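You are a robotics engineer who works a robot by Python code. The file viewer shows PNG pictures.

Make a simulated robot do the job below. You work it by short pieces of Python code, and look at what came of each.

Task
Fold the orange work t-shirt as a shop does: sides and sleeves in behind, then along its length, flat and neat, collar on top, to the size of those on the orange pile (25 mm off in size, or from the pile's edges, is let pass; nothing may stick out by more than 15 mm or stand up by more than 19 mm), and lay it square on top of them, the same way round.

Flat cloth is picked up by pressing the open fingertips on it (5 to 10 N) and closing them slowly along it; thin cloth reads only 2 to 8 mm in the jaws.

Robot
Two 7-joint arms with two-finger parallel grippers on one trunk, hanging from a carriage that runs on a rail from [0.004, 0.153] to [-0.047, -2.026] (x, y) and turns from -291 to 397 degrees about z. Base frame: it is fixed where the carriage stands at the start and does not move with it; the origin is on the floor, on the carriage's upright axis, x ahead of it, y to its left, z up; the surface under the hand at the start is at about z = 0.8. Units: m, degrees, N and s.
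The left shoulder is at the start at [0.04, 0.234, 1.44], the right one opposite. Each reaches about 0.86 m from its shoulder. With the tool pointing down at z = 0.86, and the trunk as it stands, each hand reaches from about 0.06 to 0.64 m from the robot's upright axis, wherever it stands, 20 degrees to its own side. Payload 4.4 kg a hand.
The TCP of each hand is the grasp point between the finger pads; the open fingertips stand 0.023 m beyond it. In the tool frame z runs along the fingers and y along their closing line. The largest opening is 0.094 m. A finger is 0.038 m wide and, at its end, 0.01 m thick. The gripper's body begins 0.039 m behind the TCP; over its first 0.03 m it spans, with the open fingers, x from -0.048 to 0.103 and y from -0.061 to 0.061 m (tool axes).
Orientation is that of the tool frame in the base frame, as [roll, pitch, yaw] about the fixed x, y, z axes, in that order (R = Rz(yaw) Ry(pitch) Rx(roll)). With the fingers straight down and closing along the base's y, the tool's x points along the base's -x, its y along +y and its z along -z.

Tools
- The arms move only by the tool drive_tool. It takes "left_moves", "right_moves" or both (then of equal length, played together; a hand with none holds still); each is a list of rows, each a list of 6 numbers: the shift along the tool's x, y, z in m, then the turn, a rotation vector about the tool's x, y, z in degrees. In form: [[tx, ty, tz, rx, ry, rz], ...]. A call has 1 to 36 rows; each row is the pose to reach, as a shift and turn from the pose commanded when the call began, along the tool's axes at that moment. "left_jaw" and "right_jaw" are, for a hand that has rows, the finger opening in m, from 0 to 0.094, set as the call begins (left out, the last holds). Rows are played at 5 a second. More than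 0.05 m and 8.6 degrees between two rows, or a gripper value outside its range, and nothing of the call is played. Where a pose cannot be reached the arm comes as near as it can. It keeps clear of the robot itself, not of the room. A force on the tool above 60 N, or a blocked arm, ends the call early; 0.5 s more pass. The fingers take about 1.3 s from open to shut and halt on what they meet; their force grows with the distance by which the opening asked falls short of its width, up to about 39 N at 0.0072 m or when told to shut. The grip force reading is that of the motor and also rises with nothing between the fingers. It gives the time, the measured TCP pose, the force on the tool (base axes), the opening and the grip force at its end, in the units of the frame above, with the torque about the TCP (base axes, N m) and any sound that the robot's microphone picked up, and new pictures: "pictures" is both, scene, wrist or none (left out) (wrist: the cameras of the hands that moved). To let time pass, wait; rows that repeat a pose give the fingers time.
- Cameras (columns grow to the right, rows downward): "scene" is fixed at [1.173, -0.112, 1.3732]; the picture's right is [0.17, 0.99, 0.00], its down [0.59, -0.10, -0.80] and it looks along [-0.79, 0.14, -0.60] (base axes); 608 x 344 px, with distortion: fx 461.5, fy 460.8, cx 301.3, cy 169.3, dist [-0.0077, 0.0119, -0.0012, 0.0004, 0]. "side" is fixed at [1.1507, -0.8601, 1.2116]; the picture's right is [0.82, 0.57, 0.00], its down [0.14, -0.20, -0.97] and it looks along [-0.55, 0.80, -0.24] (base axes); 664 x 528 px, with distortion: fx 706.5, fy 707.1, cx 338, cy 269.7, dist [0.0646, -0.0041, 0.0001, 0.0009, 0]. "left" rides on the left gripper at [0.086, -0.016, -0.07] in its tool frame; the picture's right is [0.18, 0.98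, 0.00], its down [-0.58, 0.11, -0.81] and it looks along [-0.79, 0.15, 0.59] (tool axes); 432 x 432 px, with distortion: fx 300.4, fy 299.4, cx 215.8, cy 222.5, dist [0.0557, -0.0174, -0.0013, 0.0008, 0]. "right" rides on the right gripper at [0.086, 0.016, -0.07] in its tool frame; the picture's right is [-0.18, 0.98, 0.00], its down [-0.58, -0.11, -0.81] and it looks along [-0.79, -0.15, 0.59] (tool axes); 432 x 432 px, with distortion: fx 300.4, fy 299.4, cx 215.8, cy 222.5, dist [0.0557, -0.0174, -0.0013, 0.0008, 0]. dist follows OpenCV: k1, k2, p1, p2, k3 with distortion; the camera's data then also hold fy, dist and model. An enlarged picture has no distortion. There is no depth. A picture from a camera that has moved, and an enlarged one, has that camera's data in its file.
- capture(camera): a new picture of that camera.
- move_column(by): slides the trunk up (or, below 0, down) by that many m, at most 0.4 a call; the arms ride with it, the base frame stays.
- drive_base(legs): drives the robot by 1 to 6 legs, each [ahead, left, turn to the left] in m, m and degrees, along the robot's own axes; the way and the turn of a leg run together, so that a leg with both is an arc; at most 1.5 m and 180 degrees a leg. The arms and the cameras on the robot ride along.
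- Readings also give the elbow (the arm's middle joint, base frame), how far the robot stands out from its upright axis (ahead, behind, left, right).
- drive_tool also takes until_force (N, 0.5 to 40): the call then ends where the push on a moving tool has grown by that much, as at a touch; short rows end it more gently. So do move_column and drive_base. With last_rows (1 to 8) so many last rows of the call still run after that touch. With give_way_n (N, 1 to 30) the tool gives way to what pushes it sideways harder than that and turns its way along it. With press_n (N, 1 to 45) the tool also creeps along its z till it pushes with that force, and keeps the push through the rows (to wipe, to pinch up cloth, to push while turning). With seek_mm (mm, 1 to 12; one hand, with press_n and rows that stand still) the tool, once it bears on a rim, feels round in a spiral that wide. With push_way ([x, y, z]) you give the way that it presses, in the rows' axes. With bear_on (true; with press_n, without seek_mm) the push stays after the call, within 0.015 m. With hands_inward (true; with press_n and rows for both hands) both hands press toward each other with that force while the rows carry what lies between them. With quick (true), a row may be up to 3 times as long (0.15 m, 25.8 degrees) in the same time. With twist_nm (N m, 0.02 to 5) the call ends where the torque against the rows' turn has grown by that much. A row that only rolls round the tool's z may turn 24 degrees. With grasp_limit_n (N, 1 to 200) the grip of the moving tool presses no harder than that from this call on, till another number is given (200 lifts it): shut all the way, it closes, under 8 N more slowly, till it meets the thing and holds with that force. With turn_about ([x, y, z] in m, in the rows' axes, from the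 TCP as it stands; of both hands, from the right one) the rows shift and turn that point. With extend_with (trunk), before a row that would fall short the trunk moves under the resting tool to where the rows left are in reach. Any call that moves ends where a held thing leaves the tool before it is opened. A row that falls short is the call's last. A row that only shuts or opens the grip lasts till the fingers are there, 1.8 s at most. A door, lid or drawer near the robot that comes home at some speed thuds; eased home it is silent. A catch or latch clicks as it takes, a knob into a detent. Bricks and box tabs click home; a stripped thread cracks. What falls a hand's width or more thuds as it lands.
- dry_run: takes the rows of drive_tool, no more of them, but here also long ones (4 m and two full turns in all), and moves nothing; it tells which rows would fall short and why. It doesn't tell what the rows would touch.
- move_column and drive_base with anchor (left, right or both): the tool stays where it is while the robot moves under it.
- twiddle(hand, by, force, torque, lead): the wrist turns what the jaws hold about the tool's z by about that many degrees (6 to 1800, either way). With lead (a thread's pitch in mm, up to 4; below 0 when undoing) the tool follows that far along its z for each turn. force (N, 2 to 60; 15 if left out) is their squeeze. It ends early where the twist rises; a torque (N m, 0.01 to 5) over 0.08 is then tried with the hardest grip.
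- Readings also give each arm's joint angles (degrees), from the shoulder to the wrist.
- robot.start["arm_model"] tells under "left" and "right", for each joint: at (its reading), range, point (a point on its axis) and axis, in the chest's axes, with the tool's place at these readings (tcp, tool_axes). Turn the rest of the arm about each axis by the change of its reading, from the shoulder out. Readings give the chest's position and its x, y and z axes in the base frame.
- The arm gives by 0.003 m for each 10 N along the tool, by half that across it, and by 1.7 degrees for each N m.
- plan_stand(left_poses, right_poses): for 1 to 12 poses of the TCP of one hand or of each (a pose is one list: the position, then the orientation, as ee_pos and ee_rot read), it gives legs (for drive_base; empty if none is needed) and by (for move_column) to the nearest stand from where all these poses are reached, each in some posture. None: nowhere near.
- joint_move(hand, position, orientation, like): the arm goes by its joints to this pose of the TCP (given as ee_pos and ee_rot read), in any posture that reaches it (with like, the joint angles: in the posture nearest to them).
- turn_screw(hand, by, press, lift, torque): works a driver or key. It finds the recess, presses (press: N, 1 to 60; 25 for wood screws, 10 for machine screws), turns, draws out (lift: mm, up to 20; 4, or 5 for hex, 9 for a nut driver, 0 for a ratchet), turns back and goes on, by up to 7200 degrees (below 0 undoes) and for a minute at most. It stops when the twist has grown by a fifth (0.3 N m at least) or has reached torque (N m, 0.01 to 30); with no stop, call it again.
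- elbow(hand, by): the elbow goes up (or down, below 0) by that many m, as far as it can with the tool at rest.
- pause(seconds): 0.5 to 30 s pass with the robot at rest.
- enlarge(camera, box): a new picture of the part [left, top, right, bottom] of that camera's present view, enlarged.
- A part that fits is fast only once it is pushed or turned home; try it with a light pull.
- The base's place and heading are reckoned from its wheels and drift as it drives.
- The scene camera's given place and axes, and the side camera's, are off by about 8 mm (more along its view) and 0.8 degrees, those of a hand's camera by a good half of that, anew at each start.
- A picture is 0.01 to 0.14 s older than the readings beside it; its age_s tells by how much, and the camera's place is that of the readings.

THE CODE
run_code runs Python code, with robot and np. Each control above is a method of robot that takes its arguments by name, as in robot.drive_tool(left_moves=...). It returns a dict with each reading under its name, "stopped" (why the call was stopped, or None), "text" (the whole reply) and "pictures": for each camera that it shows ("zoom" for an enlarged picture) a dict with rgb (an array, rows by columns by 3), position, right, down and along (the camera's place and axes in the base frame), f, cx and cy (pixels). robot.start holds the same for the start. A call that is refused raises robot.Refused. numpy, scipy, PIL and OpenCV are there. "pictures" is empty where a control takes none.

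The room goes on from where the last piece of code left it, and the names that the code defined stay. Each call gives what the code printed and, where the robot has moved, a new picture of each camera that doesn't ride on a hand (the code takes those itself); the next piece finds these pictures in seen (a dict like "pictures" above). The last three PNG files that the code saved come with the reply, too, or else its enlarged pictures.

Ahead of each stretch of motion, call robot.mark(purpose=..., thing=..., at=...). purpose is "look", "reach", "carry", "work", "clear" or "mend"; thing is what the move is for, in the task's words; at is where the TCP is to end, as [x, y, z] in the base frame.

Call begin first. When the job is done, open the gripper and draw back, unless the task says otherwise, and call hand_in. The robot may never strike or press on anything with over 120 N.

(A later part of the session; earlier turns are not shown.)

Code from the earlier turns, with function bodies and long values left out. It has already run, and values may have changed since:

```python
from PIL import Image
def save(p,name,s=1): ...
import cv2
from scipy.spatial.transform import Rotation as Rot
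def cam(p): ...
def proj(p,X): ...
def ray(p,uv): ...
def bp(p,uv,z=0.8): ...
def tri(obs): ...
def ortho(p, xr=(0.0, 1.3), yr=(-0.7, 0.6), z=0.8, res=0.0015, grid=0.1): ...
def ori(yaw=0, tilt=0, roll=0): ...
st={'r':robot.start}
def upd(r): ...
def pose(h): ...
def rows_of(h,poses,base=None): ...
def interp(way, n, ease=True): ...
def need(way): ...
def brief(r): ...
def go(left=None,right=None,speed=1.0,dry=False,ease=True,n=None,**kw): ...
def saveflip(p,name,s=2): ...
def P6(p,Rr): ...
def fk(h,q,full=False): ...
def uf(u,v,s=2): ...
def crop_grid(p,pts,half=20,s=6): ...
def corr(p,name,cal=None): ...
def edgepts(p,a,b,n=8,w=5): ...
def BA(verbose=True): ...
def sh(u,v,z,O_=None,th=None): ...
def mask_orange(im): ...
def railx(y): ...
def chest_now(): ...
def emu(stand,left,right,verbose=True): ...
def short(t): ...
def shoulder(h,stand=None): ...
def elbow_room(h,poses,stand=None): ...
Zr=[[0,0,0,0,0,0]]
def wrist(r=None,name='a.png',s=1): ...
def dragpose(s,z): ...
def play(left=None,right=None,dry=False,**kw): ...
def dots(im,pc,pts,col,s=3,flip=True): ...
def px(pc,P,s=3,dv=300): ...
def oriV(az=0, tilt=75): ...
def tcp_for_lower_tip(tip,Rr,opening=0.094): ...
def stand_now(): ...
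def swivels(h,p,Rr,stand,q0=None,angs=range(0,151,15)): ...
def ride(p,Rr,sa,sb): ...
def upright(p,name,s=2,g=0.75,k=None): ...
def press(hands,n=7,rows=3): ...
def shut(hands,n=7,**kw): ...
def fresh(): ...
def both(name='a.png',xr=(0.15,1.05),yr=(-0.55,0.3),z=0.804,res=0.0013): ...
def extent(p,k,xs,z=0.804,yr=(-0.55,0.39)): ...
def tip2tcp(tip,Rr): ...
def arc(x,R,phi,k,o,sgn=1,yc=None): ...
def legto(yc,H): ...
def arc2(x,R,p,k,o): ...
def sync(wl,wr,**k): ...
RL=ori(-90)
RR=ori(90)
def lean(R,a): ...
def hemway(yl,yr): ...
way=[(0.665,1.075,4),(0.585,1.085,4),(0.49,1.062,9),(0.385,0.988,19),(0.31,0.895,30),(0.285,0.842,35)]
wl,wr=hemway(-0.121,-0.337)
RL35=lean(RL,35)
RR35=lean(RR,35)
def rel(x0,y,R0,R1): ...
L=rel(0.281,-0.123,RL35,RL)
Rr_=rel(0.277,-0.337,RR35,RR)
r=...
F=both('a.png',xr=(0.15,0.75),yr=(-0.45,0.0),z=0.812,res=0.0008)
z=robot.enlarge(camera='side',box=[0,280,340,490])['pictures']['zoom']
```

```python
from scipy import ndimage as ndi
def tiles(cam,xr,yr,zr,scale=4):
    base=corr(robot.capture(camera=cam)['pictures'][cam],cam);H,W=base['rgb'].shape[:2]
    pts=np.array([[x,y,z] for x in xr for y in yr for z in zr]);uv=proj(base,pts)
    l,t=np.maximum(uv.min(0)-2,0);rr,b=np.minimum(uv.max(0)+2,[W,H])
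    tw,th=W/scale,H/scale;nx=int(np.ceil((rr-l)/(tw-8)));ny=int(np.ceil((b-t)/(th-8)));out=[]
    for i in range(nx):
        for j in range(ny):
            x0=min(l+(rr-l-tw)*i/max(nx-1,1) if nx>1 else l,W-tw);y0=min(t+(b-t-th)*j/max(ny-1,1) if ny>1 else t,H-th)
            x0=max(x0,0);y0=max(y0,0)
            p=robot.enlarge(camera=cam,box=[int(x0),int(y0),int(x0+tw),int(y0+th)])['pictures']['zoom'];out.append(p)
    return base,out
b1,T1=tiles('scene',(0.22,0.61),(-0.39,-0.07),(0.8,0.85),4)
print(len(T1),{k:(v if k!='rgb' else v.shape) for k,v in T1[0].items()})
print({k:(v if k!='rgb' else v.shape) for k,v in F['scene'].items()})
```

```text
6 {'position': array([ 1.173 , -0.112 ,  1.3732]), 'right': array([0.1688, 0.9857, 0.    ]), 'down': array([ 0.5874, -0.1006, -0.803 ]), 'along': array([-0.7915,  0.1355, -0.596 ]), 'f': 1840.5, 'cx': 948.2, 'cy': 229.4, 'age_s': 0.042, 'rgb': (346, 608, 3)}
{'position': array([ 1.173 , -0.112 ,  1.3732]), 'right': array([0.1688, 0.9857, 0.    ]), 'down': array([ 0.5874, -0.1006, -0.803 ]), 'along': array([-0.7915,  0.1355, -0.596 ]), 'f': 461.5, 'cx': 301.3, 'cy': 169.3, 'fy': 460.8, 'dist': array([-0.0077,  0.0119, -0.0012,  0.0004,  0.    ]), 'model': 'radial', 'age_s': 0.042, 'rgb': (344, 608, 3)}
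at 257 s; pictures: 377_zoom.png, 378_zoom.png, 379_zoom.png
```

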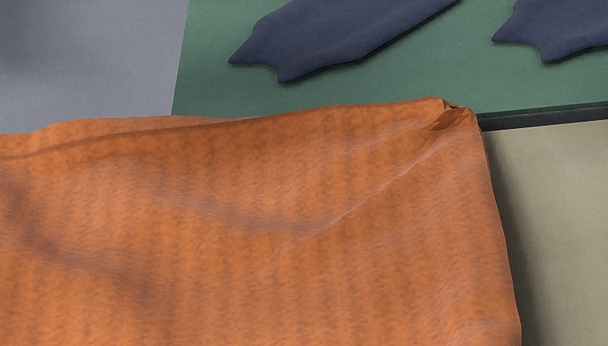

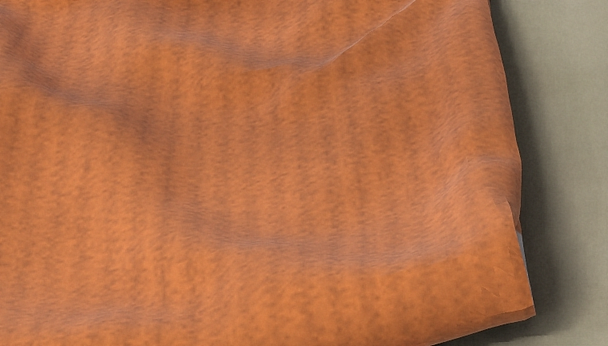

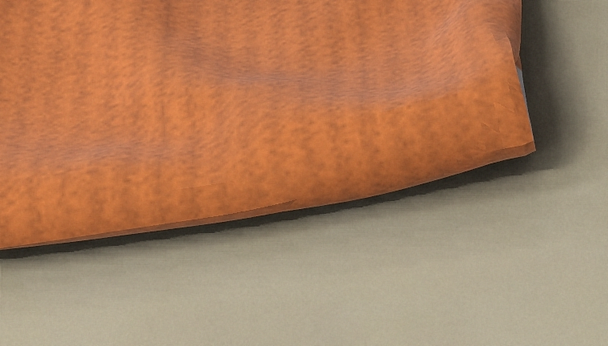

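```python
def mosaic(cam,xr,yr,zr,scale=5):
    base,T=tiles(cam,xr,yr,zr,scale);f=T[0]['f']
    ox=[-t['cx']*f/t['f'] for t in T];oy=[-t['cy']*f/t['f'] for t in T];x0,y0=min(ox),min(oy)
    H,W=T[0]['rgb'].shape[:2];MW=int(max(ox)-x0+W+2);MH=int(max(oy)-y0+H+2)
    acc=np.zeros((MH,MW,3),np.float32);wt=np.zeros((MH,MW),np.float32)
    for t in T:
        s=f/t['f'];M=np.array([[s,0,-x0-t['cx']*s],[0,s,-y0-t['cy']*s]],np.float32)
        h,w=t['rgb'].shape[:2];m=np.minimum.outer(np.minimum(np.arange(h),np.arange(h)[::-1]),np.minimum(np.arange(w),np.arange(w)[::-1])).astype(np.float32).clip(0,15)
        m=cv2.warpAffine(m,M,(MW,MH));acc+=cv2.warpAffine(t['rgb'].astype(np.float32),M,(MW,MH),flags=cv2.INTER_CUBIC,borderMode=cv2.BORDER_REPLICATE)*m[...,None];wt+=m
    p=dict(T[0]);p['rgb']=(acc/np.maximum(wt,1e-3)[...,None]).clip(0,255).astype(np.uint8);p['cx']=-x0;p['cy']=-y0
    return corr(p,cam)
def planeimg(p,g,xr,yr,z,res,off=(0,0)):
    xs=np.arange(xr[1],xr[0],-res);ys=np.arange(yr[1],yr[0],-res)
    c=np.array([[xs[0],ys[0],z],[xs[0],ys[-1],z],[xs[-1],ys[0],z],[xs[-1],ys[-1],z]])+[off[0],off[1],0]
    Hm=cv2.getPerspectiveTransform(np.float32([[0,0],[len(ys)-1,0],[0,len(xs)-1],[len(ys)-1,len(xs)-1]]),proj(p,c).astype(np.float32))
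    return cv2.warpPerspective(g,Hm,(len(ys),len(xs)),flags=cv2.INTER_LINEAR|cv2.WARP_INVERSE_MAP)
def sweep(p1,p2,xr,yr,zs,res=0.0007,off=(0,0),win=11):
    G=[np.log(p['rgb'].astype(np.float32)[...,:2].sum(2)+20) for p in(p1,p2)];out=[]
    for z in zs:
        A=[]
        for p,g,o in zip((p1,p2),G,((0,0),off)):
            a=planeimg(p,g,xr,yr,z,res,o);a=cv2.GaussianBlur(a,(0,0),1.1)-cv2.GaussianBlur(a,(0,0),4)
            a=a/np.sqrt(cv2.GaussianBlur(a*a,(0,0),6)+1e-6);A.append(a)
        out.append(cv2.GaussianBlur(A[0]*A[1],(0,0),win))
    return np.array(out)
XR,YR=(0.22,0.61),(-0.39,-0.07)
m1=mosaic('scene',XR,YR,(0.8,0.85),5);m2=mosaic('side',XR,YR,(0.8,0.85),4)
zs_=np.arange(0.803,0.856,0.0008)
# cross-epipolar offset
c=np.array([0.42,-0.23,0.82]);d=(c-m1['position'])[:2]/(m1['position'][2]-0.82)-(c-m2['position'])[:2]/(m2['position'][2]-0.82);nrm=np.array([-d[1],d[0]])/np.linalg.norm(d)
best=[]
for o in np.arange(-0.006,0.0061,0.001):
    S=sweep(m1,m2,(0.3,0.55),(-0.33,-0.12),zs_,off=tuple(o*nrm));best.append((S.max(0).mean(),o))
print(np.round(best,4),nrm)
Image.fromarray(m1['rgb']).save('a.png')
```

```text
[[ 0.357  -0.006 ]
 [ 0.3538 -0.005 ]
 [ 0.359  -0.004 ]
 [ 0.3609 -0.003 ]
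 [ 0.3697 -0.002 ]
 [ 0.4285 -0.001 ]
 [ 0.4509  0.    ]
 [ 0.3913  0.001 ]
 [ 0.3609  0.002 ]
 [ 0.3628  0.003 ]
 [ 0.3632  0.004 ]
 [ 0.3647  0.005 ]
 [ 0.3673  0.006 ]] [0.96154553 0.27464557]
at 257 s; pictures: a.png
```

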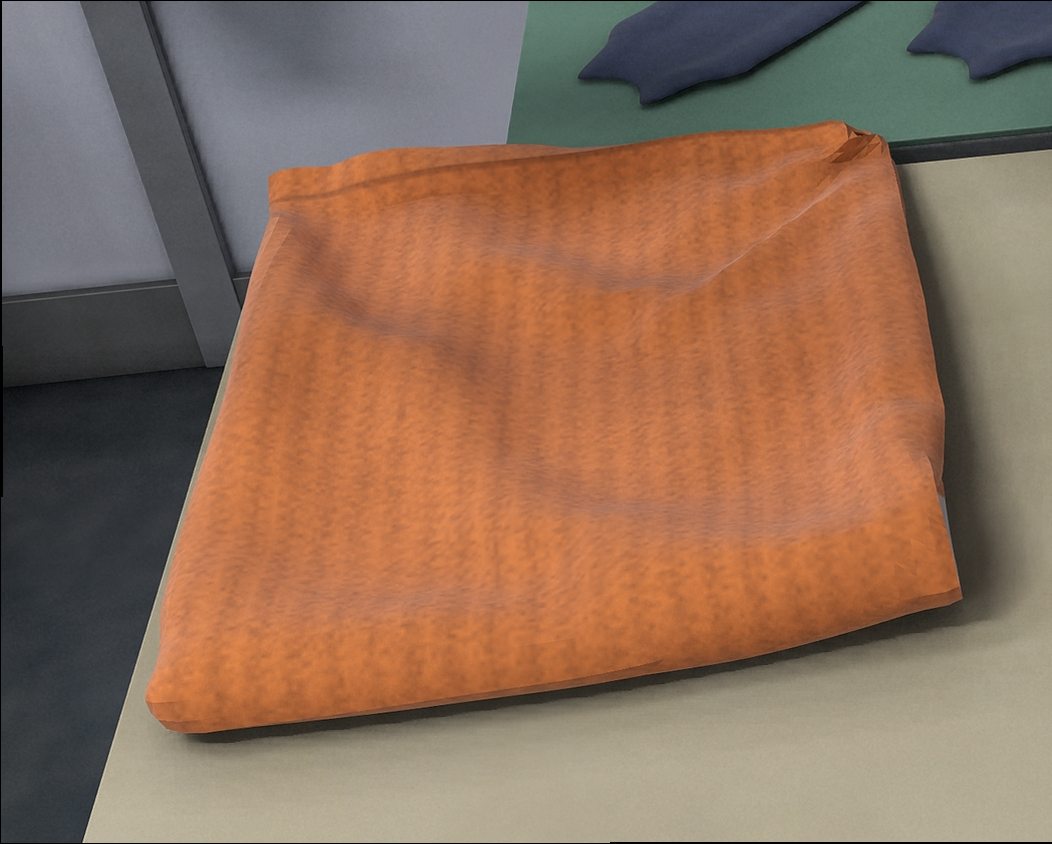

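```python
def sgm(C,P1=0.03,P2=0.6):
    D,H,W=C.shape;tot=np.zeros_like(C)
    for ax in(1,2):
        for rev in(False,True):
            V=np.moveaxis(C,ax,0);V=V[::-1] if rev else V
            Lr=np.empty_like(V);Lr[0]=V[0]
            for i in range(1,len(V)):
                pv=Lr[i-1];mn=pv.min(0,keepdims=True);b=np.minimum(pv,mn+P2)
                for k,pen in((1,P1),(2,3*P1),(3,7*P1)):
                    b[k:]=np.minimum(b[k:],pv[:-k]+pen);b[:-k]=np.minimum(b[:-k],pv[k:]+pen)
                Lr[i]=V[i]+b-mn
            Lr=Lr[::-1] if rev else Lr;tot+=np.moveaxis(Lr,0,ax)
    return tot
def hmap(m1,m2,xr,yr,z0,z1,name='a.png',off=None,base=0.8,win=4):
    zs=np.arange(z0,z1,0.0007);res=0.0007
    S=sweep(m1,m2,xr,yr,zs,res,off=tuple(-0.0004*nrm) if off is None else off,win=win)[:,::4,::4]
    T=sgm(-S.astype(np.float32),0.12,4.0);k=T.argmin(0);Z=zs[k];conf=ndi.uniform_filter(np.take_along_axis(S,k[None],0)[0],5)
    xs=np.arange(xr[1],xr[0],-res)[::4];ys=np.arange(yr[1],yr[0],-res)[::4];X,Y=np.meshgrid(xs,ys,indexing='ij')
    up=lambda a:cv2.resize(a.astype(np.float32),None,fx=5,fy=5,interpolation=cv2.INTER_LINEAR)
    Zs=ndi.median_filter(Z,5);P=np.stack([up(X),up(Y),up(Zs)],-1);uv=proj(m1,P.reshape(-1,3)).reshape(P.shape[:2]+(2,)).astype(np.float32)
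    top=cv2.remap(m1['rgb'],uv[...,0],uv[...,1],cv2.INTER_LINEAR)
    col=cv2.applyColorMap((np.clip((up(Zs)-z0)/(z1-z0),0,1)*255).astype(np.uint8),cv2.COLORMAP_JET)[...,::-1].copy()
    mk=mask_orange(top)|(top.min(2)>150);col[~mk]=0
    for i in range(4,len(xs),8):
        for j in range(4,len(ys),8):
            if mk[i*5,j*5]: cv2.putText(col,'%d'%round((Zs[i,j]-base)*1000),(j*5-8,i*5+4),0,0.4,(0,0,0) if conf[i,j]>0.15 else (255,255,255),1)
    for im in(top,):
        for x in np.arange(np.ceil(xr[0]/.05)*.05,xr[1],.05):
            r_=int((xr[1]-x)/res/4*5+2);cv2.line(im,(0,r_),(im.shape[1],r_),(0,255,255),1);cv2.putText(im,'%.2f'%x,(2,r_-2),0,0.4,(255,255,255),1)
        for y in np.arange(np.ceil(yr[0]/.05)*.05,yr[1],.05):
            c_=int((yr[1]-y)/res/4*5+2);cv2.line(im,(c_,0),(c_,im.shape[0]),(0,255,255),1);cv2.putText(im,'%.2f'%y,(c_+2,12),0,0.4,(255,255,255),1)
    Image.fromarray(np.hstack([top,col])).save(name);return X,Y,Zs,conf
HM=hmap(m1,m2,XR,YR,0.803,0.856)
```

```text
at 257 s; pictures: a.png
```

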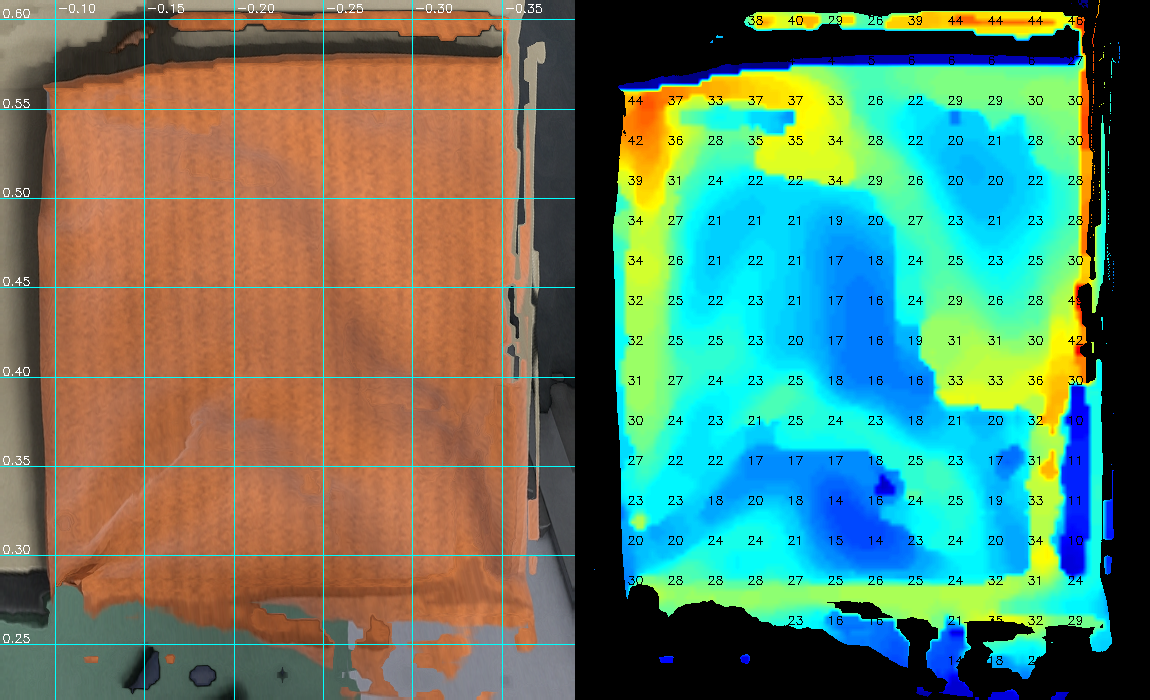

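```python
sc=corr(F['scene'],'scene')
for uv,z in(((60,196),0.0),((100,187),0.0),((185,14),0.8),((166,140),0.8),((12,258),0.0)): print(uv,bp(sc,uv,z))
def contact2tcp(c,R): return (np.array(c,float)-R.apply([-0.019,0,0.023]),R)
def oriU(az,down): return ori(180+az,-(90-down))
for H,yc,zs in((-80,-0.15,1.06),(-75,-0.15,1.06),(-70,-0.15,1.06),(-80,-0.15,1.02)):
    stand=(yc,H,zs)
    p0=ride('left',stand) if False else None
    c0,R0=chest_now();c1=np.array([railx(yc),yc,zs]);R1=Rot.from_euler('z',H,degrees=True);T=R1*R0.inv()
    pl,Rl=pose('left');start=(c1+T.apply(pl-c0),T*Rl)
    RU=oriU(-10,27)
    way=[(start[0]+[0.25,0.05,0.18],ori(185,-20)),contact2tcp([0.98,-0.15,1.0],RU),contact2tcp([1.066,-0.15,0.88],RU),contact2tcp([1.066,-0.15,0.853],RU),contact2tcp([0.9,-0.08,0.853],RU),contact2tcp([0.68,0.05,0.853],RU)]
    emu(stand,way,None);print(elbow_room('left',way[2:],stand), 'right rides to',c1+T.apply(pose('right')[0]-c0),c1+T.apply(np.array(st['r']['right_elbow'])-c0))
```

```text
(60, 196) [[-0.71361863 -0.96305689  0.        ]]
(100, 187) [[-0.74878044 -0.78560801  0.        ]]
(185, 14) [[-0.74715462 -0.24768016  0.8       ]]
(166, 140) [[ 0.2090661  -0.26931255  0.8       ]]
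(12, 258) [[-0.3271101  -1.06060718  0.        ]]
(-0.15, -80, 1.06) every row is in reach
reach max 0.686, elbow y max 0.227, z min 0.714 right rides to [-0.05679683 -0.52915942  0.7409    ] [-0.38284427 -0.52443884  0.8863    ]
(-0.15, -75, 1.06) every row is in reach
reach max 0.687, elbow y max 0.247, z min 0.711 right rides to [-0.02354655 -0.53239731  0.7409    ] [-0.34876471 -0.5561116   0.8863    ]
(-0.15, -70, 1.06) every row is in reach
reach max 0.690, elbow y max 0.265, z min 0.708 right rides to [ 0.00985941 -0.53272492  0.7409    ] [-0.31205436 -0.5846936   0.8863    ]
(-0.15, -80, 1.02) every row is in reach
reach max 0.681, elbow y max 0.227, z min 0.689 right rides to [-0.05679683 -0.52915942  0.7009    ] [-0.38284427 -0.52443884  0.8463    ]
at 257 s; pictures: scene, side
```

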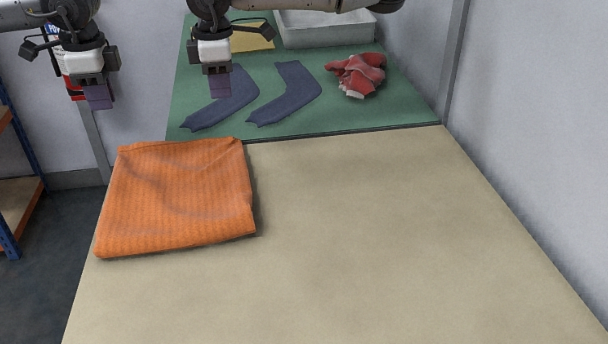

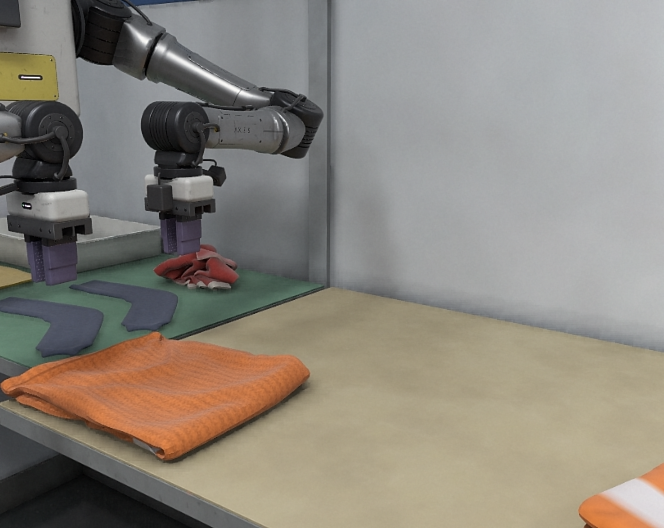

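```python
robot.mark(purpose='reach',thing='orange pile (to draw it within reach)',at=[1.055,-0.15,0.885])
r=upd(robot.drive_base(legs=[legto(-0.15,-78)]));brief(r)
RU=oriU(-10,27);pl,Rl=pose('left')
way=[(pl+[0.28,0.06,0.12],ori(186,-15)),(np.array([0.74,-0.26,1.22]),ori(178,-42)),contact2tcp([1.0,-0.15,1.25],RU)]
W=interp([pose('left')]+way,int(np.ceil(need([pose('left')]+way)*1.35)))
print(len(W),elbow_room('left',W));play(W,dry=True)
```

```text
stopped: None t 260.5
left [0.1512, -0.497, 1.0004] [179.8, -0.1, 8.9] F [-1.1, -2.0, 0.7] open 0.0184 grip 0.0 q [59.7, 34.3, -84.9, 123.8, 62.3, -93.6, -3.2] elb [0.464, -0.402, 1.157]
right [-0.0608, -0.53, 1.0004] [180.0, -0.2, -171.2] F [-0.7, 0.5, -1.0] open 0.0176 grip 0.0 q [55.5, 37.7, -80.1, 125.6, 61.1, -95.7, -5.3] elb [-0.386, -0.523, 1.146]
base [-0.0032, -0.1521, -80.4] chest [-0.0035, -0.1515, 1.3196]
26 reach max 0.613, elbow y max 0.071, z min 0.957
every row is in reach
at 261 s; pictures: scene, side
```

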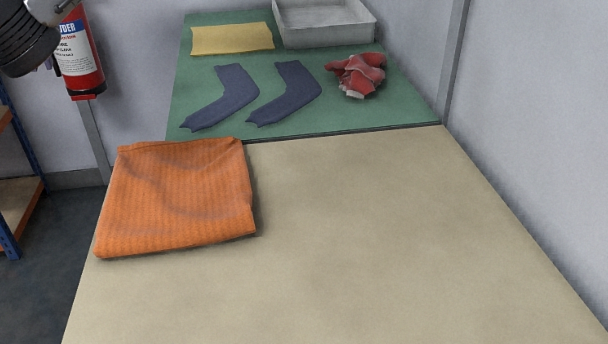

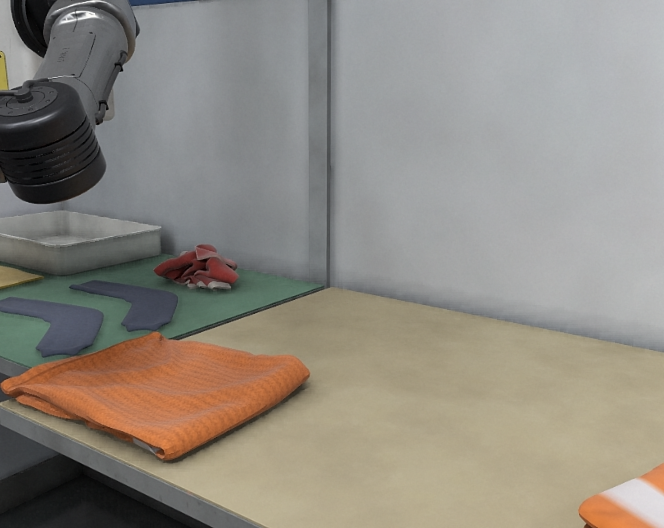

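```python
way=[(pl+[0.28,0.05,0.06],ori(186,-15)),(np.array([0.74,-0.28,1.14]),ori(178,-42)),contact2tcp([1.02,-0.15,1.14],RU)]
W=interp([pose('left')]+way,int(np.ceil(need([pose('left')]+way)*1.35)))
print(len(W),elbow_room('left',W))
if play(W,dry=True):
    r=play(W,left_jaw=0.07,pictures='wrist')
    pw=corr(r['pictures']['left'],'left');PW1=r['pictures']['left']
    Image.fromarray(pw['rgb'][::-1,::-1]).resize((864,864),Image.LANCZOS).save('a.png')
    Image.fromarray(ortho(pw,xr=(0.85,1.45),yr=(-0.45,0.15),z=0.854,res=0.0007,grid=0.05)).save('b.png')
```

```text
26 reach max 0.637, elbow y max 0.057, z min 0.956
every row is in reach
stopped: None t 266.2
left [1.0089, -0.1489, 1.1694] [-179.7, -63.1, -10.4] F [-2.7, -2.2, -0.9] open 0.0702 grip 0.1 q [64.0, 108.6, -96.9, 60.3, 43.6, -15.9, -102.5] elb [0.581, -0.011, 1.355]
right [-0.0602, -0.5301, 1.0005] [180.0, -0.1, -171.2] F [-0.1, -0.7, -0.4] open 0.0176 grip 0.1 q [55.5, 37.7, -80.1, 125.6, 61.1, -95.8, -5.3] elb [-0.386, -0.523, 1.145]
base [-0.0031, -0.152, -80.4] chest [-0.003, -0.1516, 1.3192]
at 266 s; pictures: scene, side, a.png, b.png
```

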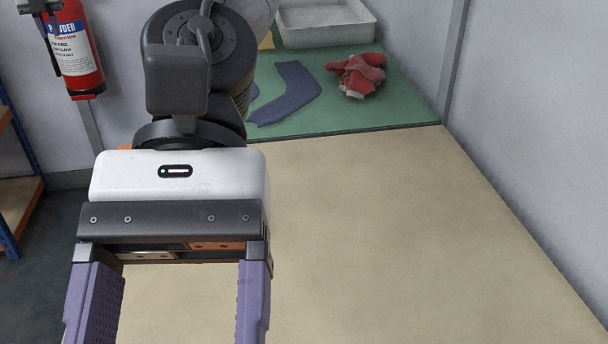

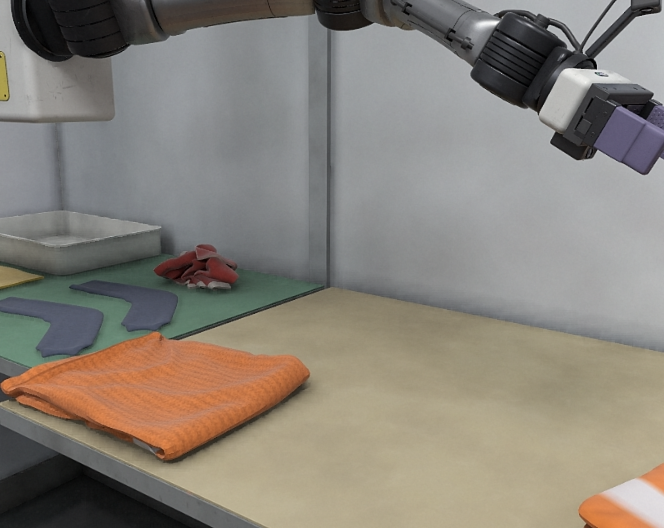

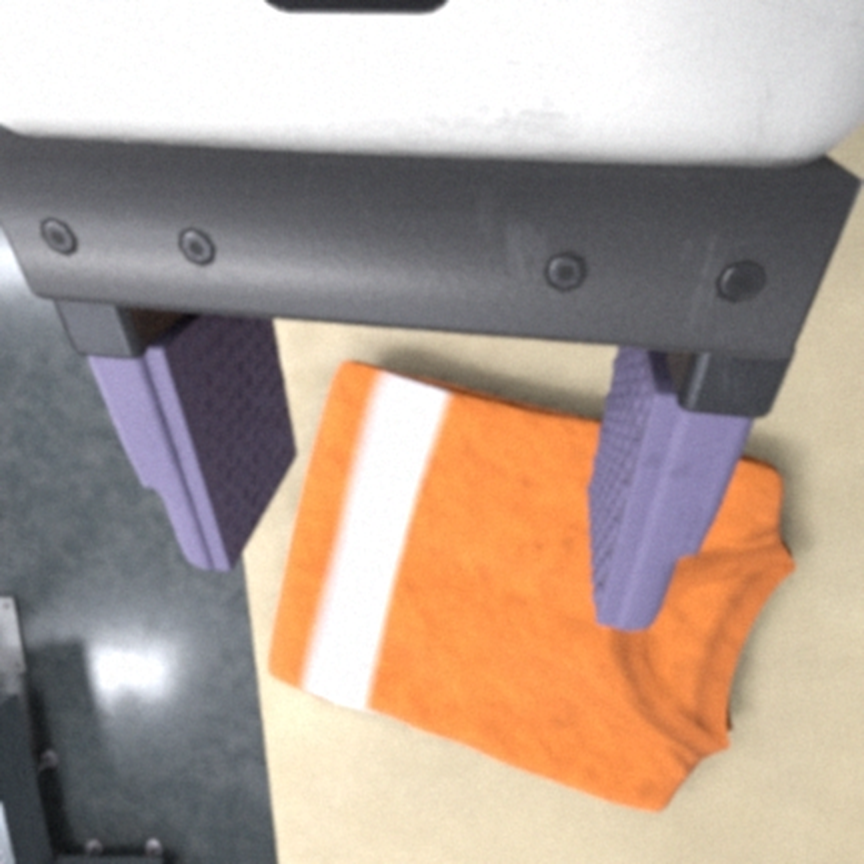

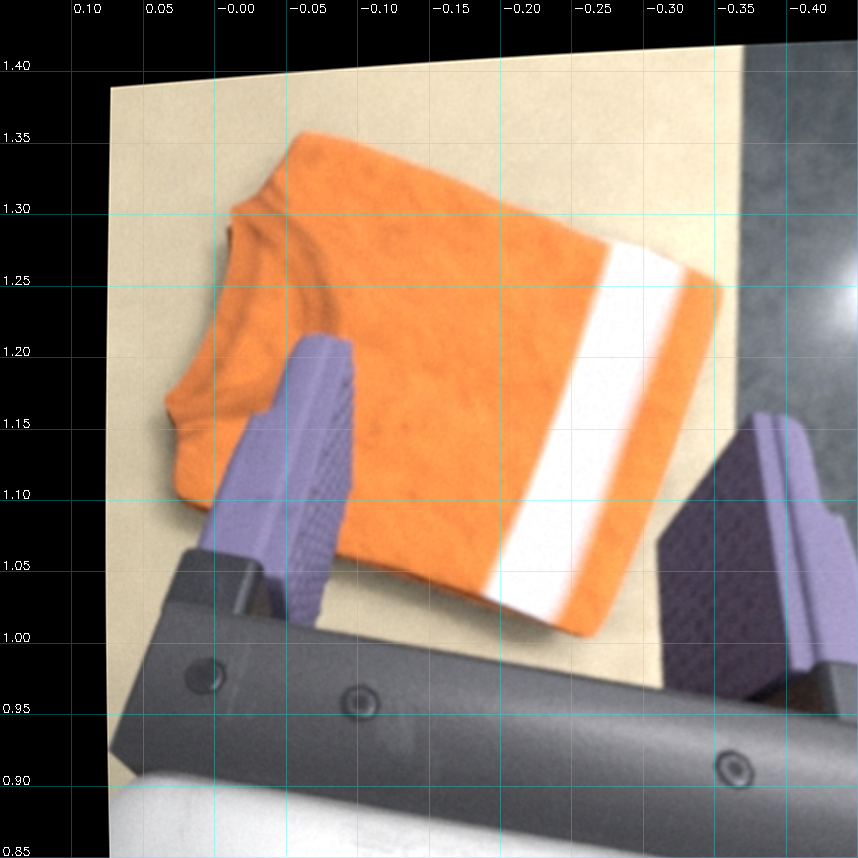

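```python
r=upd(robot.move_column(by=-0.24));brief(r)
RU=oriU(-14,27)
W=interp([pose('left'),contact2tcp([1.06,-0.15,0.885],RU),contact2tcp([1.068,-0.15,0.868],RU)],4)
print(elbow_room('left',W))
if play(W+[contact2tcp([1.068,-0.15,0.85],RU)],dry=True):
    r=play(W,pictures='wrist')
    pw=corr(r['pictures']['left'],'left');PW2=r['pictures']['left']
    Image.fromarray(pw['rgb'][::-1,::-1]).resize((864,864),Image.LANCZOS).save('a.png')
    Image.fromarray(ortho(pw,xr=(0.95,1.25),yr=(-0.32,0.0),z=0.854,res=0.0005,grid=0.05)).save('b.png')
```

```text
stopped: None t 269.8
left [1.0091, -0.149, 0.9296] [-179.7, -63.1, -10.3] F [-2.1, -2.0, -0.1] open 0.0702 grip 0.0 q [64.2, 108.6, -96.8, 60.3, 43.8, -16.0, -102.8] elb [0.581, -0.011, 1.115]
right [-0.0601, -0.5301, 0.761] [180.0, -0.1, -171.2] F [-0.4, -0.6, 0.3] open 0.0176 grip 0.2 q [55.7, 37.8, -80.2, 125.7, 61.3, -95.8, -5.2] elb [-0.386, -0.523, 0.906]
base [-0.0031, -0.152, -80.4] chest [-0.0029, -0.1517, 1.0788]
reach max 0.692, elbow y max -0.002, z min 0.902
every row is in reach
stopped: None t 271.7
left [1.0557, -0.1466, 0.8952] [179.3, -63.0, -13.7] F [-2.8, -1.9, -0.7] open 0.0702 grip 0.1 q [-12.0, 94.3, -57.3, 30.8, 51.4, 10.7, -78.9] elb [0.608, -0.107, 1.078]
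right [-0.0606, -0.5299, 0.7606] [180.0, -0.1, -171.2] F [-0.9, -0.3, 0.3] open 0.0176 grip 0.1 q [55.6, 37.8, -80.3, 125.6, 61.2, -95.7, -5.2] elb [-0.386, -0.523, 0.906]
base [-0.0031, -0.152, -80.4] chest [-0.0032, -0.1515, 1.0796]
at 272 s; pictures: scene, side, a.png, b.png
```

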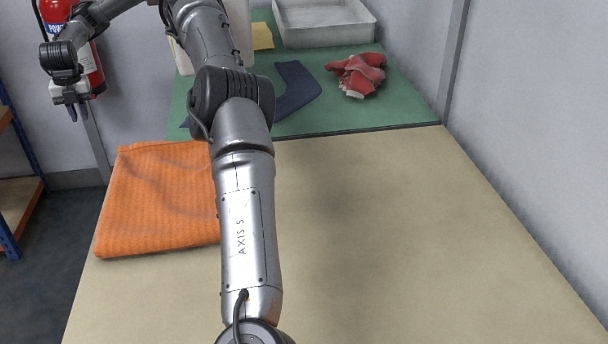

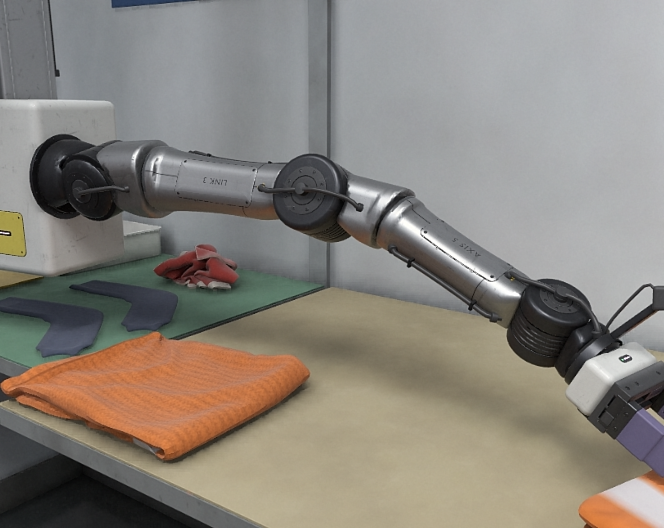

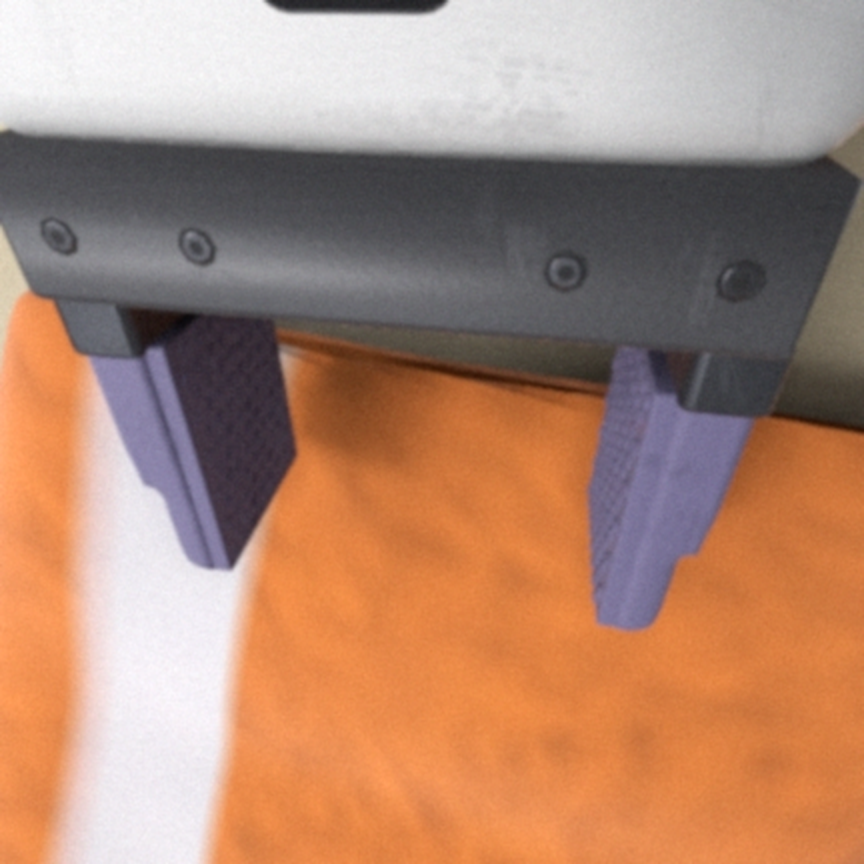

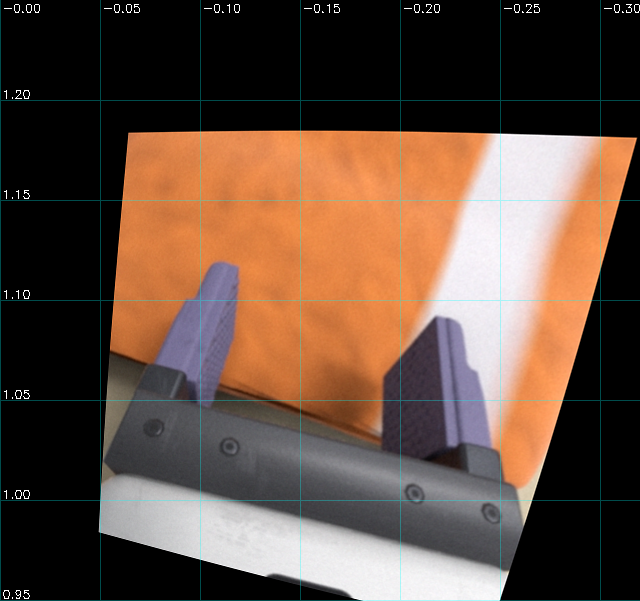

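```python
r=go(left=[contact2tcp([1.067,-0.15,0.846],RU)],n=5,ease=False,until_force=9)
p,R=pose('left');print('contact',p+R.apply([-0.019,0,0.023]))
def down_in(h): return [float(v) for v in pose(h)[1].inv().apply([0,0,-1])]
robot.mark(purpose='carry',thing='orange pile (drawn within reach)',at=[float(p[0]-0.07),float(p[1]+0.01),float(p[2])])
r=go(left=[(p+[-0.07,0.01,0],R)],n=6,press_n=12,push_way=down_in('left'),pictures='wrist');print(r['text'][:600])
pw=corr(r['pictures']['left'],'left')
Image.fromarray(pw['rgb'][::-1,::-1]).resize((864,864),Image.LANCZOS).save('a.png')
z=robot.enlarge(camera='side',box=[464,368,664,528])['pictures']['zoom'];Image.fromarray(z['rgb']).save('b.png')
```

```text
stopped: stopped in row 5 (left hand): the force on the tool changed by as much as was asked; the commanded pose now lies on the row's line, as far along as the tool got t 273.4
left [1.0579, -0.1469, 0.8834] [-180.0, -63.4, -13.7] F [-1.6, -3.1, 1.3] open 0.0702 grip 0.0 q [-12.8, 91.6, -51.6, 28.4, 42.7, 9.4, -75.1] elb [0.607, -0.106, 1.062]
right [-0.0596, -0.53, 0.7604] [180.0, -0.1, -171.2] F [-0.5, 0.4, -0.1] open 0.0176 grip 0.0 q [55.6, 37.8, -80.3, 125.6, 61.2, -95.7, -5.2] elb [-0.387, -0.523, 0.906]
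base [-0.0031, -0.152, -80.4] chest [-0.0023, -0.1517, 1.0795]
contact [ 1.06961506 -0.14975582  0.85611261]
stopped: None t 275.1
left [0.9868, -0.1375, 0.8685] [-180.0, -63.0, -13.7] F [-1.6, -2.0, 0.4] open 0.0702 grip 0.2 q [-5.0, 106.6, -78.0, 63.3, 138.1, 21.9, -155.4] elb [0.6, -0.105, 1.156]
right [-0.06, -0.5301, 0.7605] [180.0, -0.1, -171.2] F [-1.0, -0.6, 0.6] open 0.0176 grip 0.0 q [55.6, 37.7, -80.3, 125.6, 61.1, -95.7, -5.2] elb [-0.386, -0.523, 0.906]
base [-0.0031, -0.152, -80.4] chest [-0.0031, -0.1517, 1.0795]
time_s: 275.1
left_ee_pos: [0.9868, -0.1375, 0.8685]
left_ee_rot: [-180.0, -63.0, -13.7]
left_ft_force: [-1.6, -2.0, 0.4]
left_torque: [0.16, 0.04, 0.33]
left_opening: 0.0702
left_grasp_force: 0.2
left_joint angles: [-5.0, 106.6, -78.0, 63.3, 138.1, 21.9, -155.4]
left_elbow: [0.6, -0.105, 1.156]
right_ee_pos: [-0.06, -0.5301, 0.7605]
right_ee_rot: [180.0, -0.1, -171.2]
right_ft_force: [-1.0, -0.6, 0.6]
right_torque: [0.11, -0.19, -0.01]
right_opening: 0.0176
right_grasp_force: 0.0
right_joint angles: [55.6, 37.7, -80.3, 125.6, 61.1, -95.7, -5.2]
right_elbow: [-0.386, -0.523, 0.906]
left joints
at 275 s; pictures: scene, side, a.png, b.png
```

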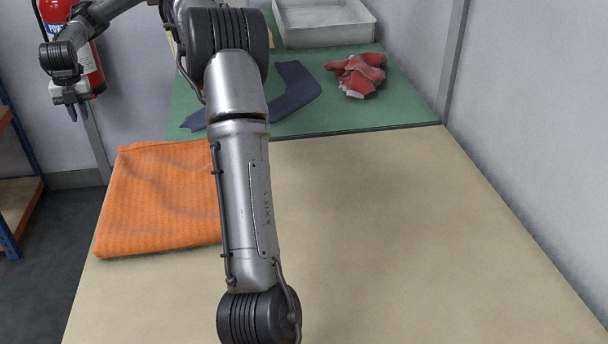

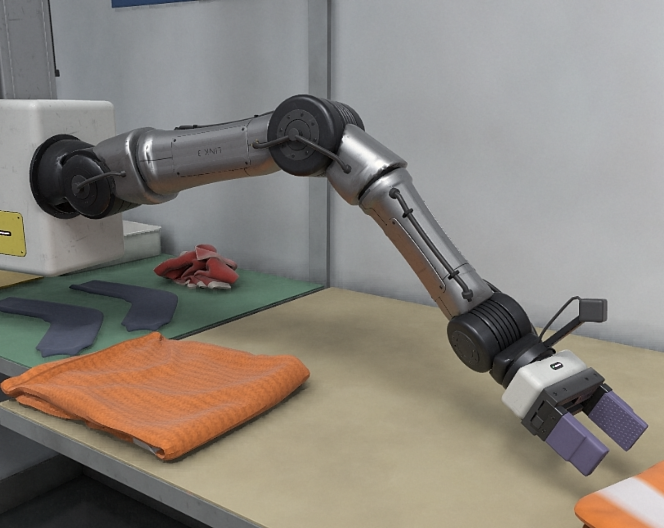

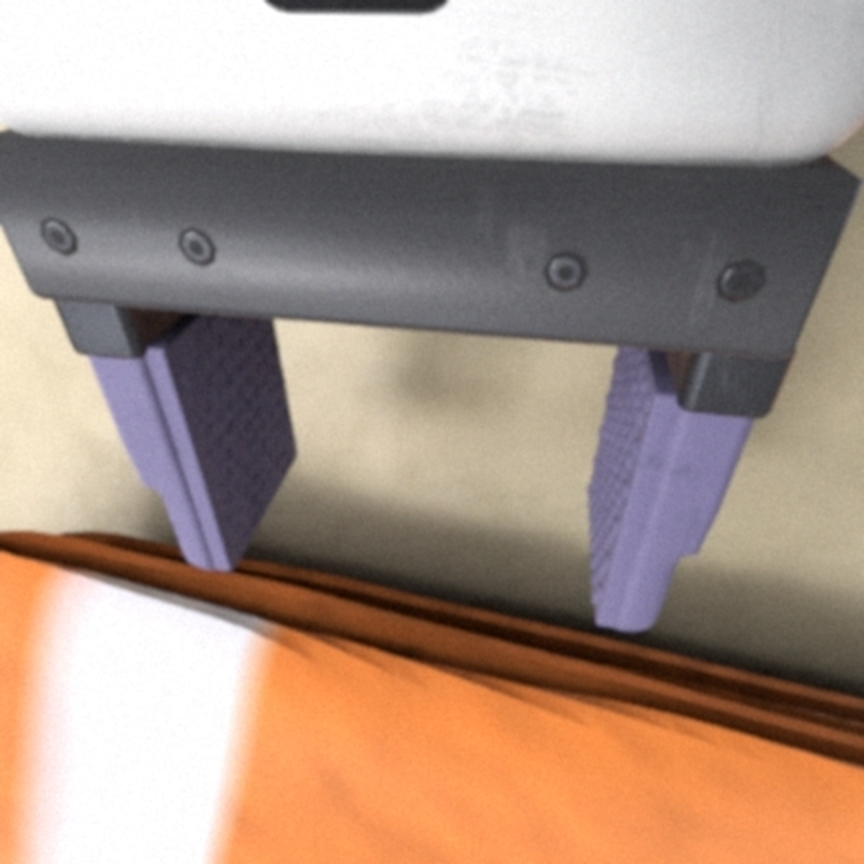

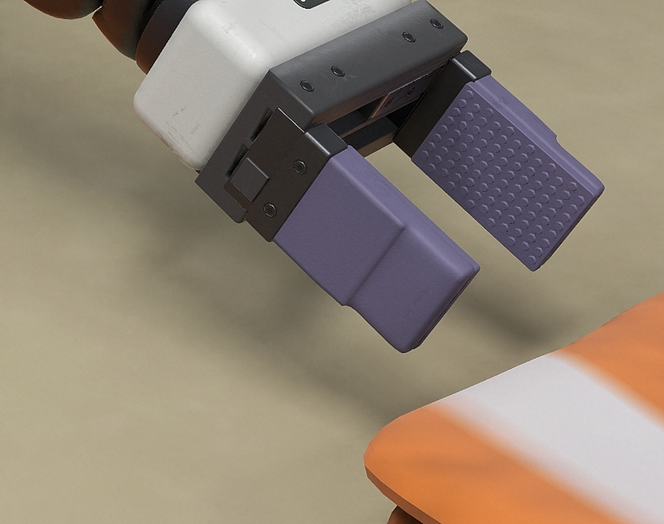

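```python
z=robot.enlarge(camera='left',box=[0,0,432,216])['pictures']['zoom'];zc=corr(z,'left')
g=lambda im:(255*(im/255.)**0.6).astype(np.uint8)
Image.fromarray(g(z['rgb'][::-1,::-1])).resize((1296,int(1296*z['rgb'].shape[0]/z['rgb'].shape[1])),Image.LANCZOS).save('a.png')
Image.fromarray(np.hstack([g(ortho(pw,xr=(0.97,1.17),yr=(-0.3,-0.02),z=zz,res=0.0006,grid=0.05)) for zz in(0.85,0.825,0.805)])).save('b.png')
z=robot.enlarge(camera='side',box=[554,440,664,528])['pictures']['zoom'];Image.fromarray(g(z['rgb'])).save('c.png')
```

```text
at 275 s; pictures: a.png, b.png, c.png
```

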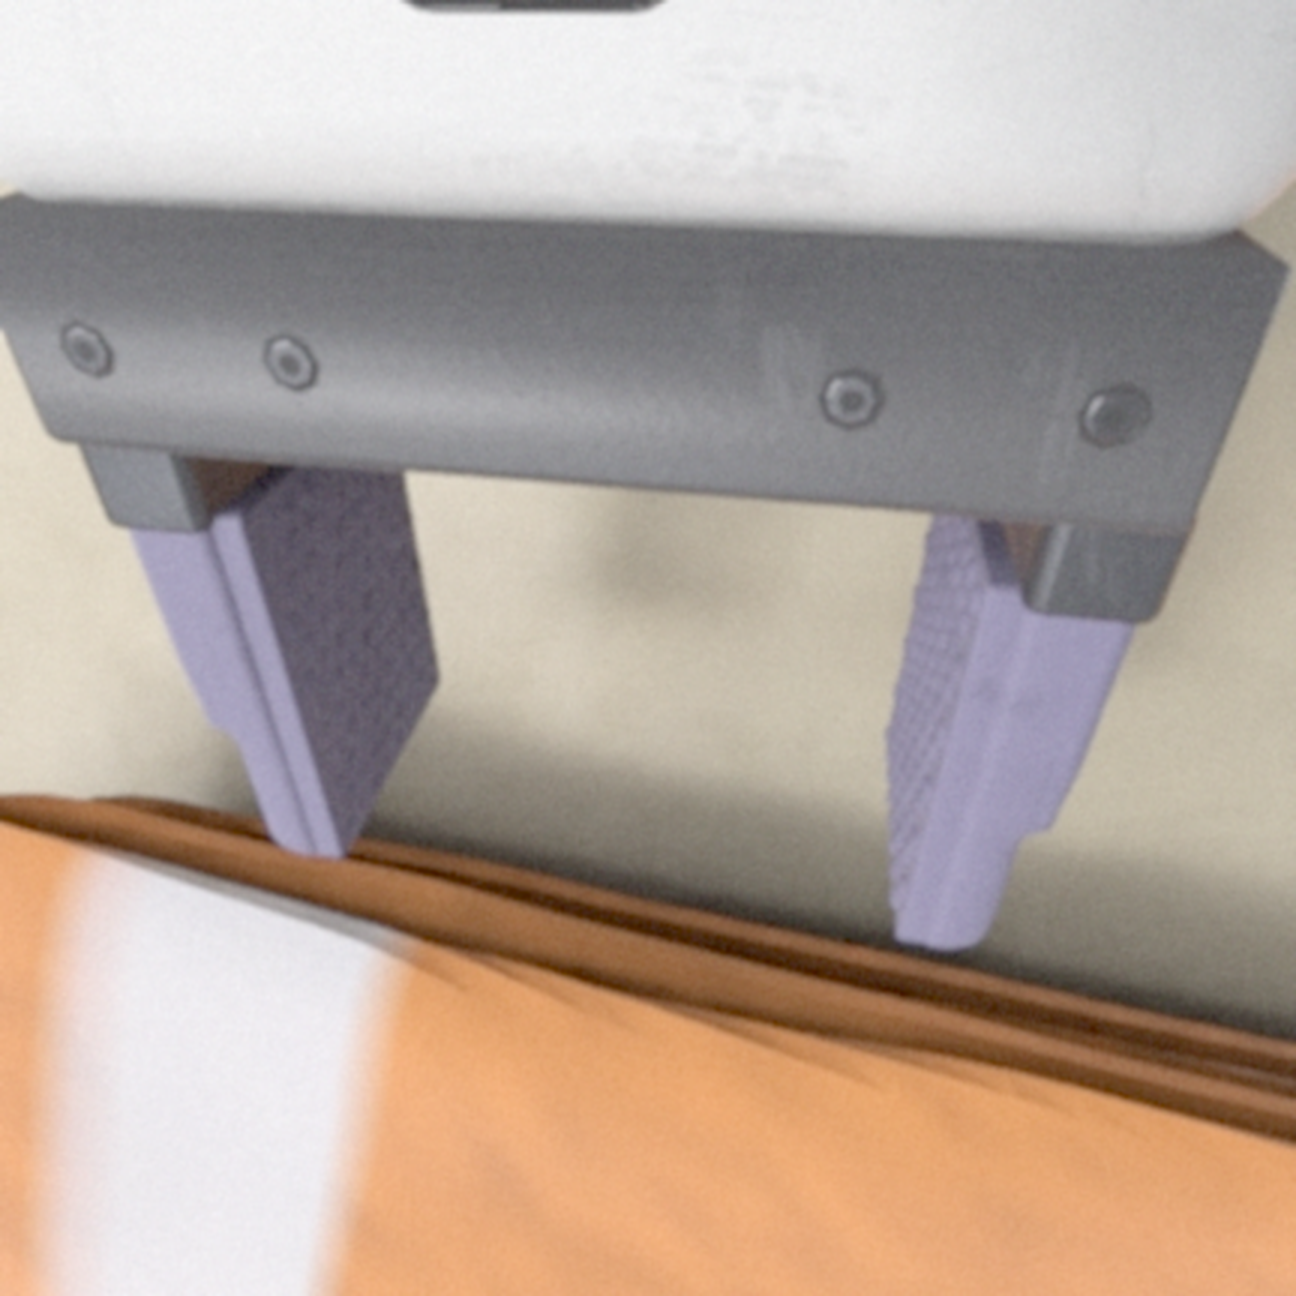

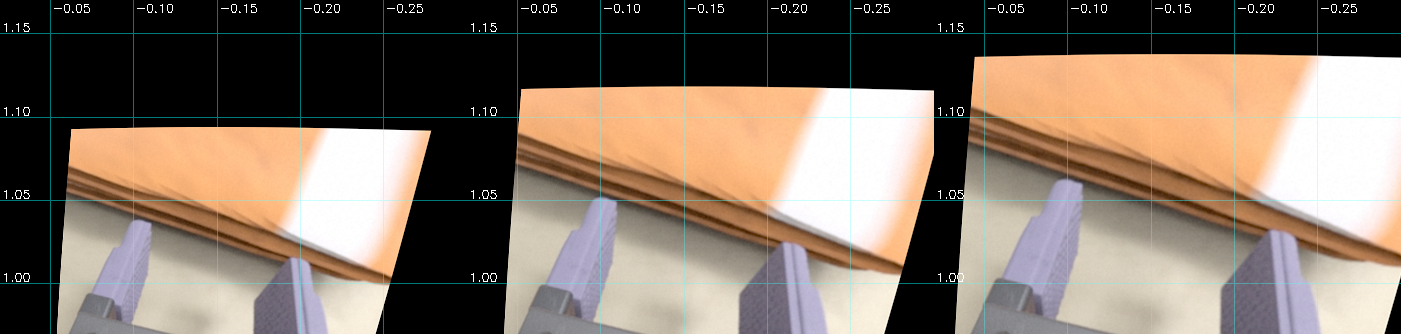

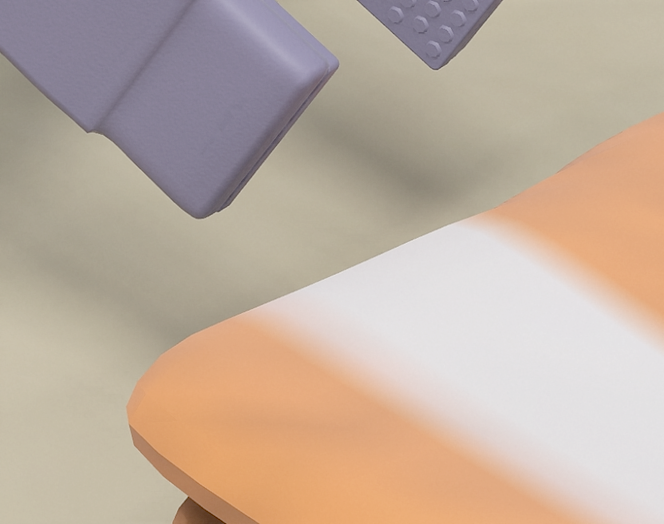

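```python
robot.mark(purpose='mend',thing='orange pile (fingertips slid off, press again)',at=[1.056,-0.177,0.88])
RU=oriU(-16,27);p,R=pose('left')
W=interp([(p,R),(p+[0.012,-0.008,0.026],RU),contact2tcp([1.058,-0.178,0.872],RU),contact2tcp([1.067,-0.18,0.862],RU),contact2tcp([1.067,-0.18,0.853],RU)],7)
if play(W,dry=True):
    r=play(W)
    r=upd(robot.drive_tool(left_moves=Zr*6,press_n=14,push_way=down_in('left'),pictures='wrist'));brief(r)
    p,R=pose('left');print('contact',p+R.apply([-0.019,0,0.023]),r['left_torque'])
    Image.fromarray(r['pictures']['left']['rgb'][::-1,::-1]).resize((864,864),Image.LANCZOS).save('a.png')
```

```text
every row is in reach
stopped: None t 277.2
left [1.0566, -0.1758, 0.8829] [-180.0, -63.3, -16.2] F [-2.5, -0.4, 6.5] open 0.0702 grip 0.0 q [-26.0, 90.9, -29.7, 28.8, 22.3, 8.5, -63.4] elb [0.608, -0.111, 1.058]
right [-0.0591, -0.5303, 0.7609] [180.0, -0.1, -171.2] F [0.4, -1.1, 0.0] open 0.0176 grip 0.1 q [55.8, 37.7, -80.2, 125.7, 61.3, -95.8, -5.1] elb [-0.386, -0.523, 0.905]
base [-0.0031, -0.152, -80.4] chest [-0.0026, -0.1518, 1.0784]
stopped: None t 278.9
left [1.0585, -0.1766, 0.8784] [180.0, -63.8, -16.2] F [-1.4, -2.2, 11.2] open 0.0702 grip 0.1 q [-19.3, 88.6, -29.2, 27.4, 6.0, 8.1, -54.2] elb [0.607, -0.108, 1.047]
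right [-0.0579, -0.5301, 0.7602] [180.0, -0.1, -171.2] F [0.7, -0.3, 0.4] open 0.0176 grip 0.1 q [55.8, 37.7, -80.4, 125.6, 61.3, -95.6, -5.1] elb [-0.386, -0.523, 0.906]
base [-0.0031, -0.152, -80.4] chest [-0.0016, -0.1517, 1.0788]
contact [ 1.070262   -0.18001718  0.85119746] [-0.16, -0.32, 0.31]
at 279 s; pictures: scene, side, a.png
```

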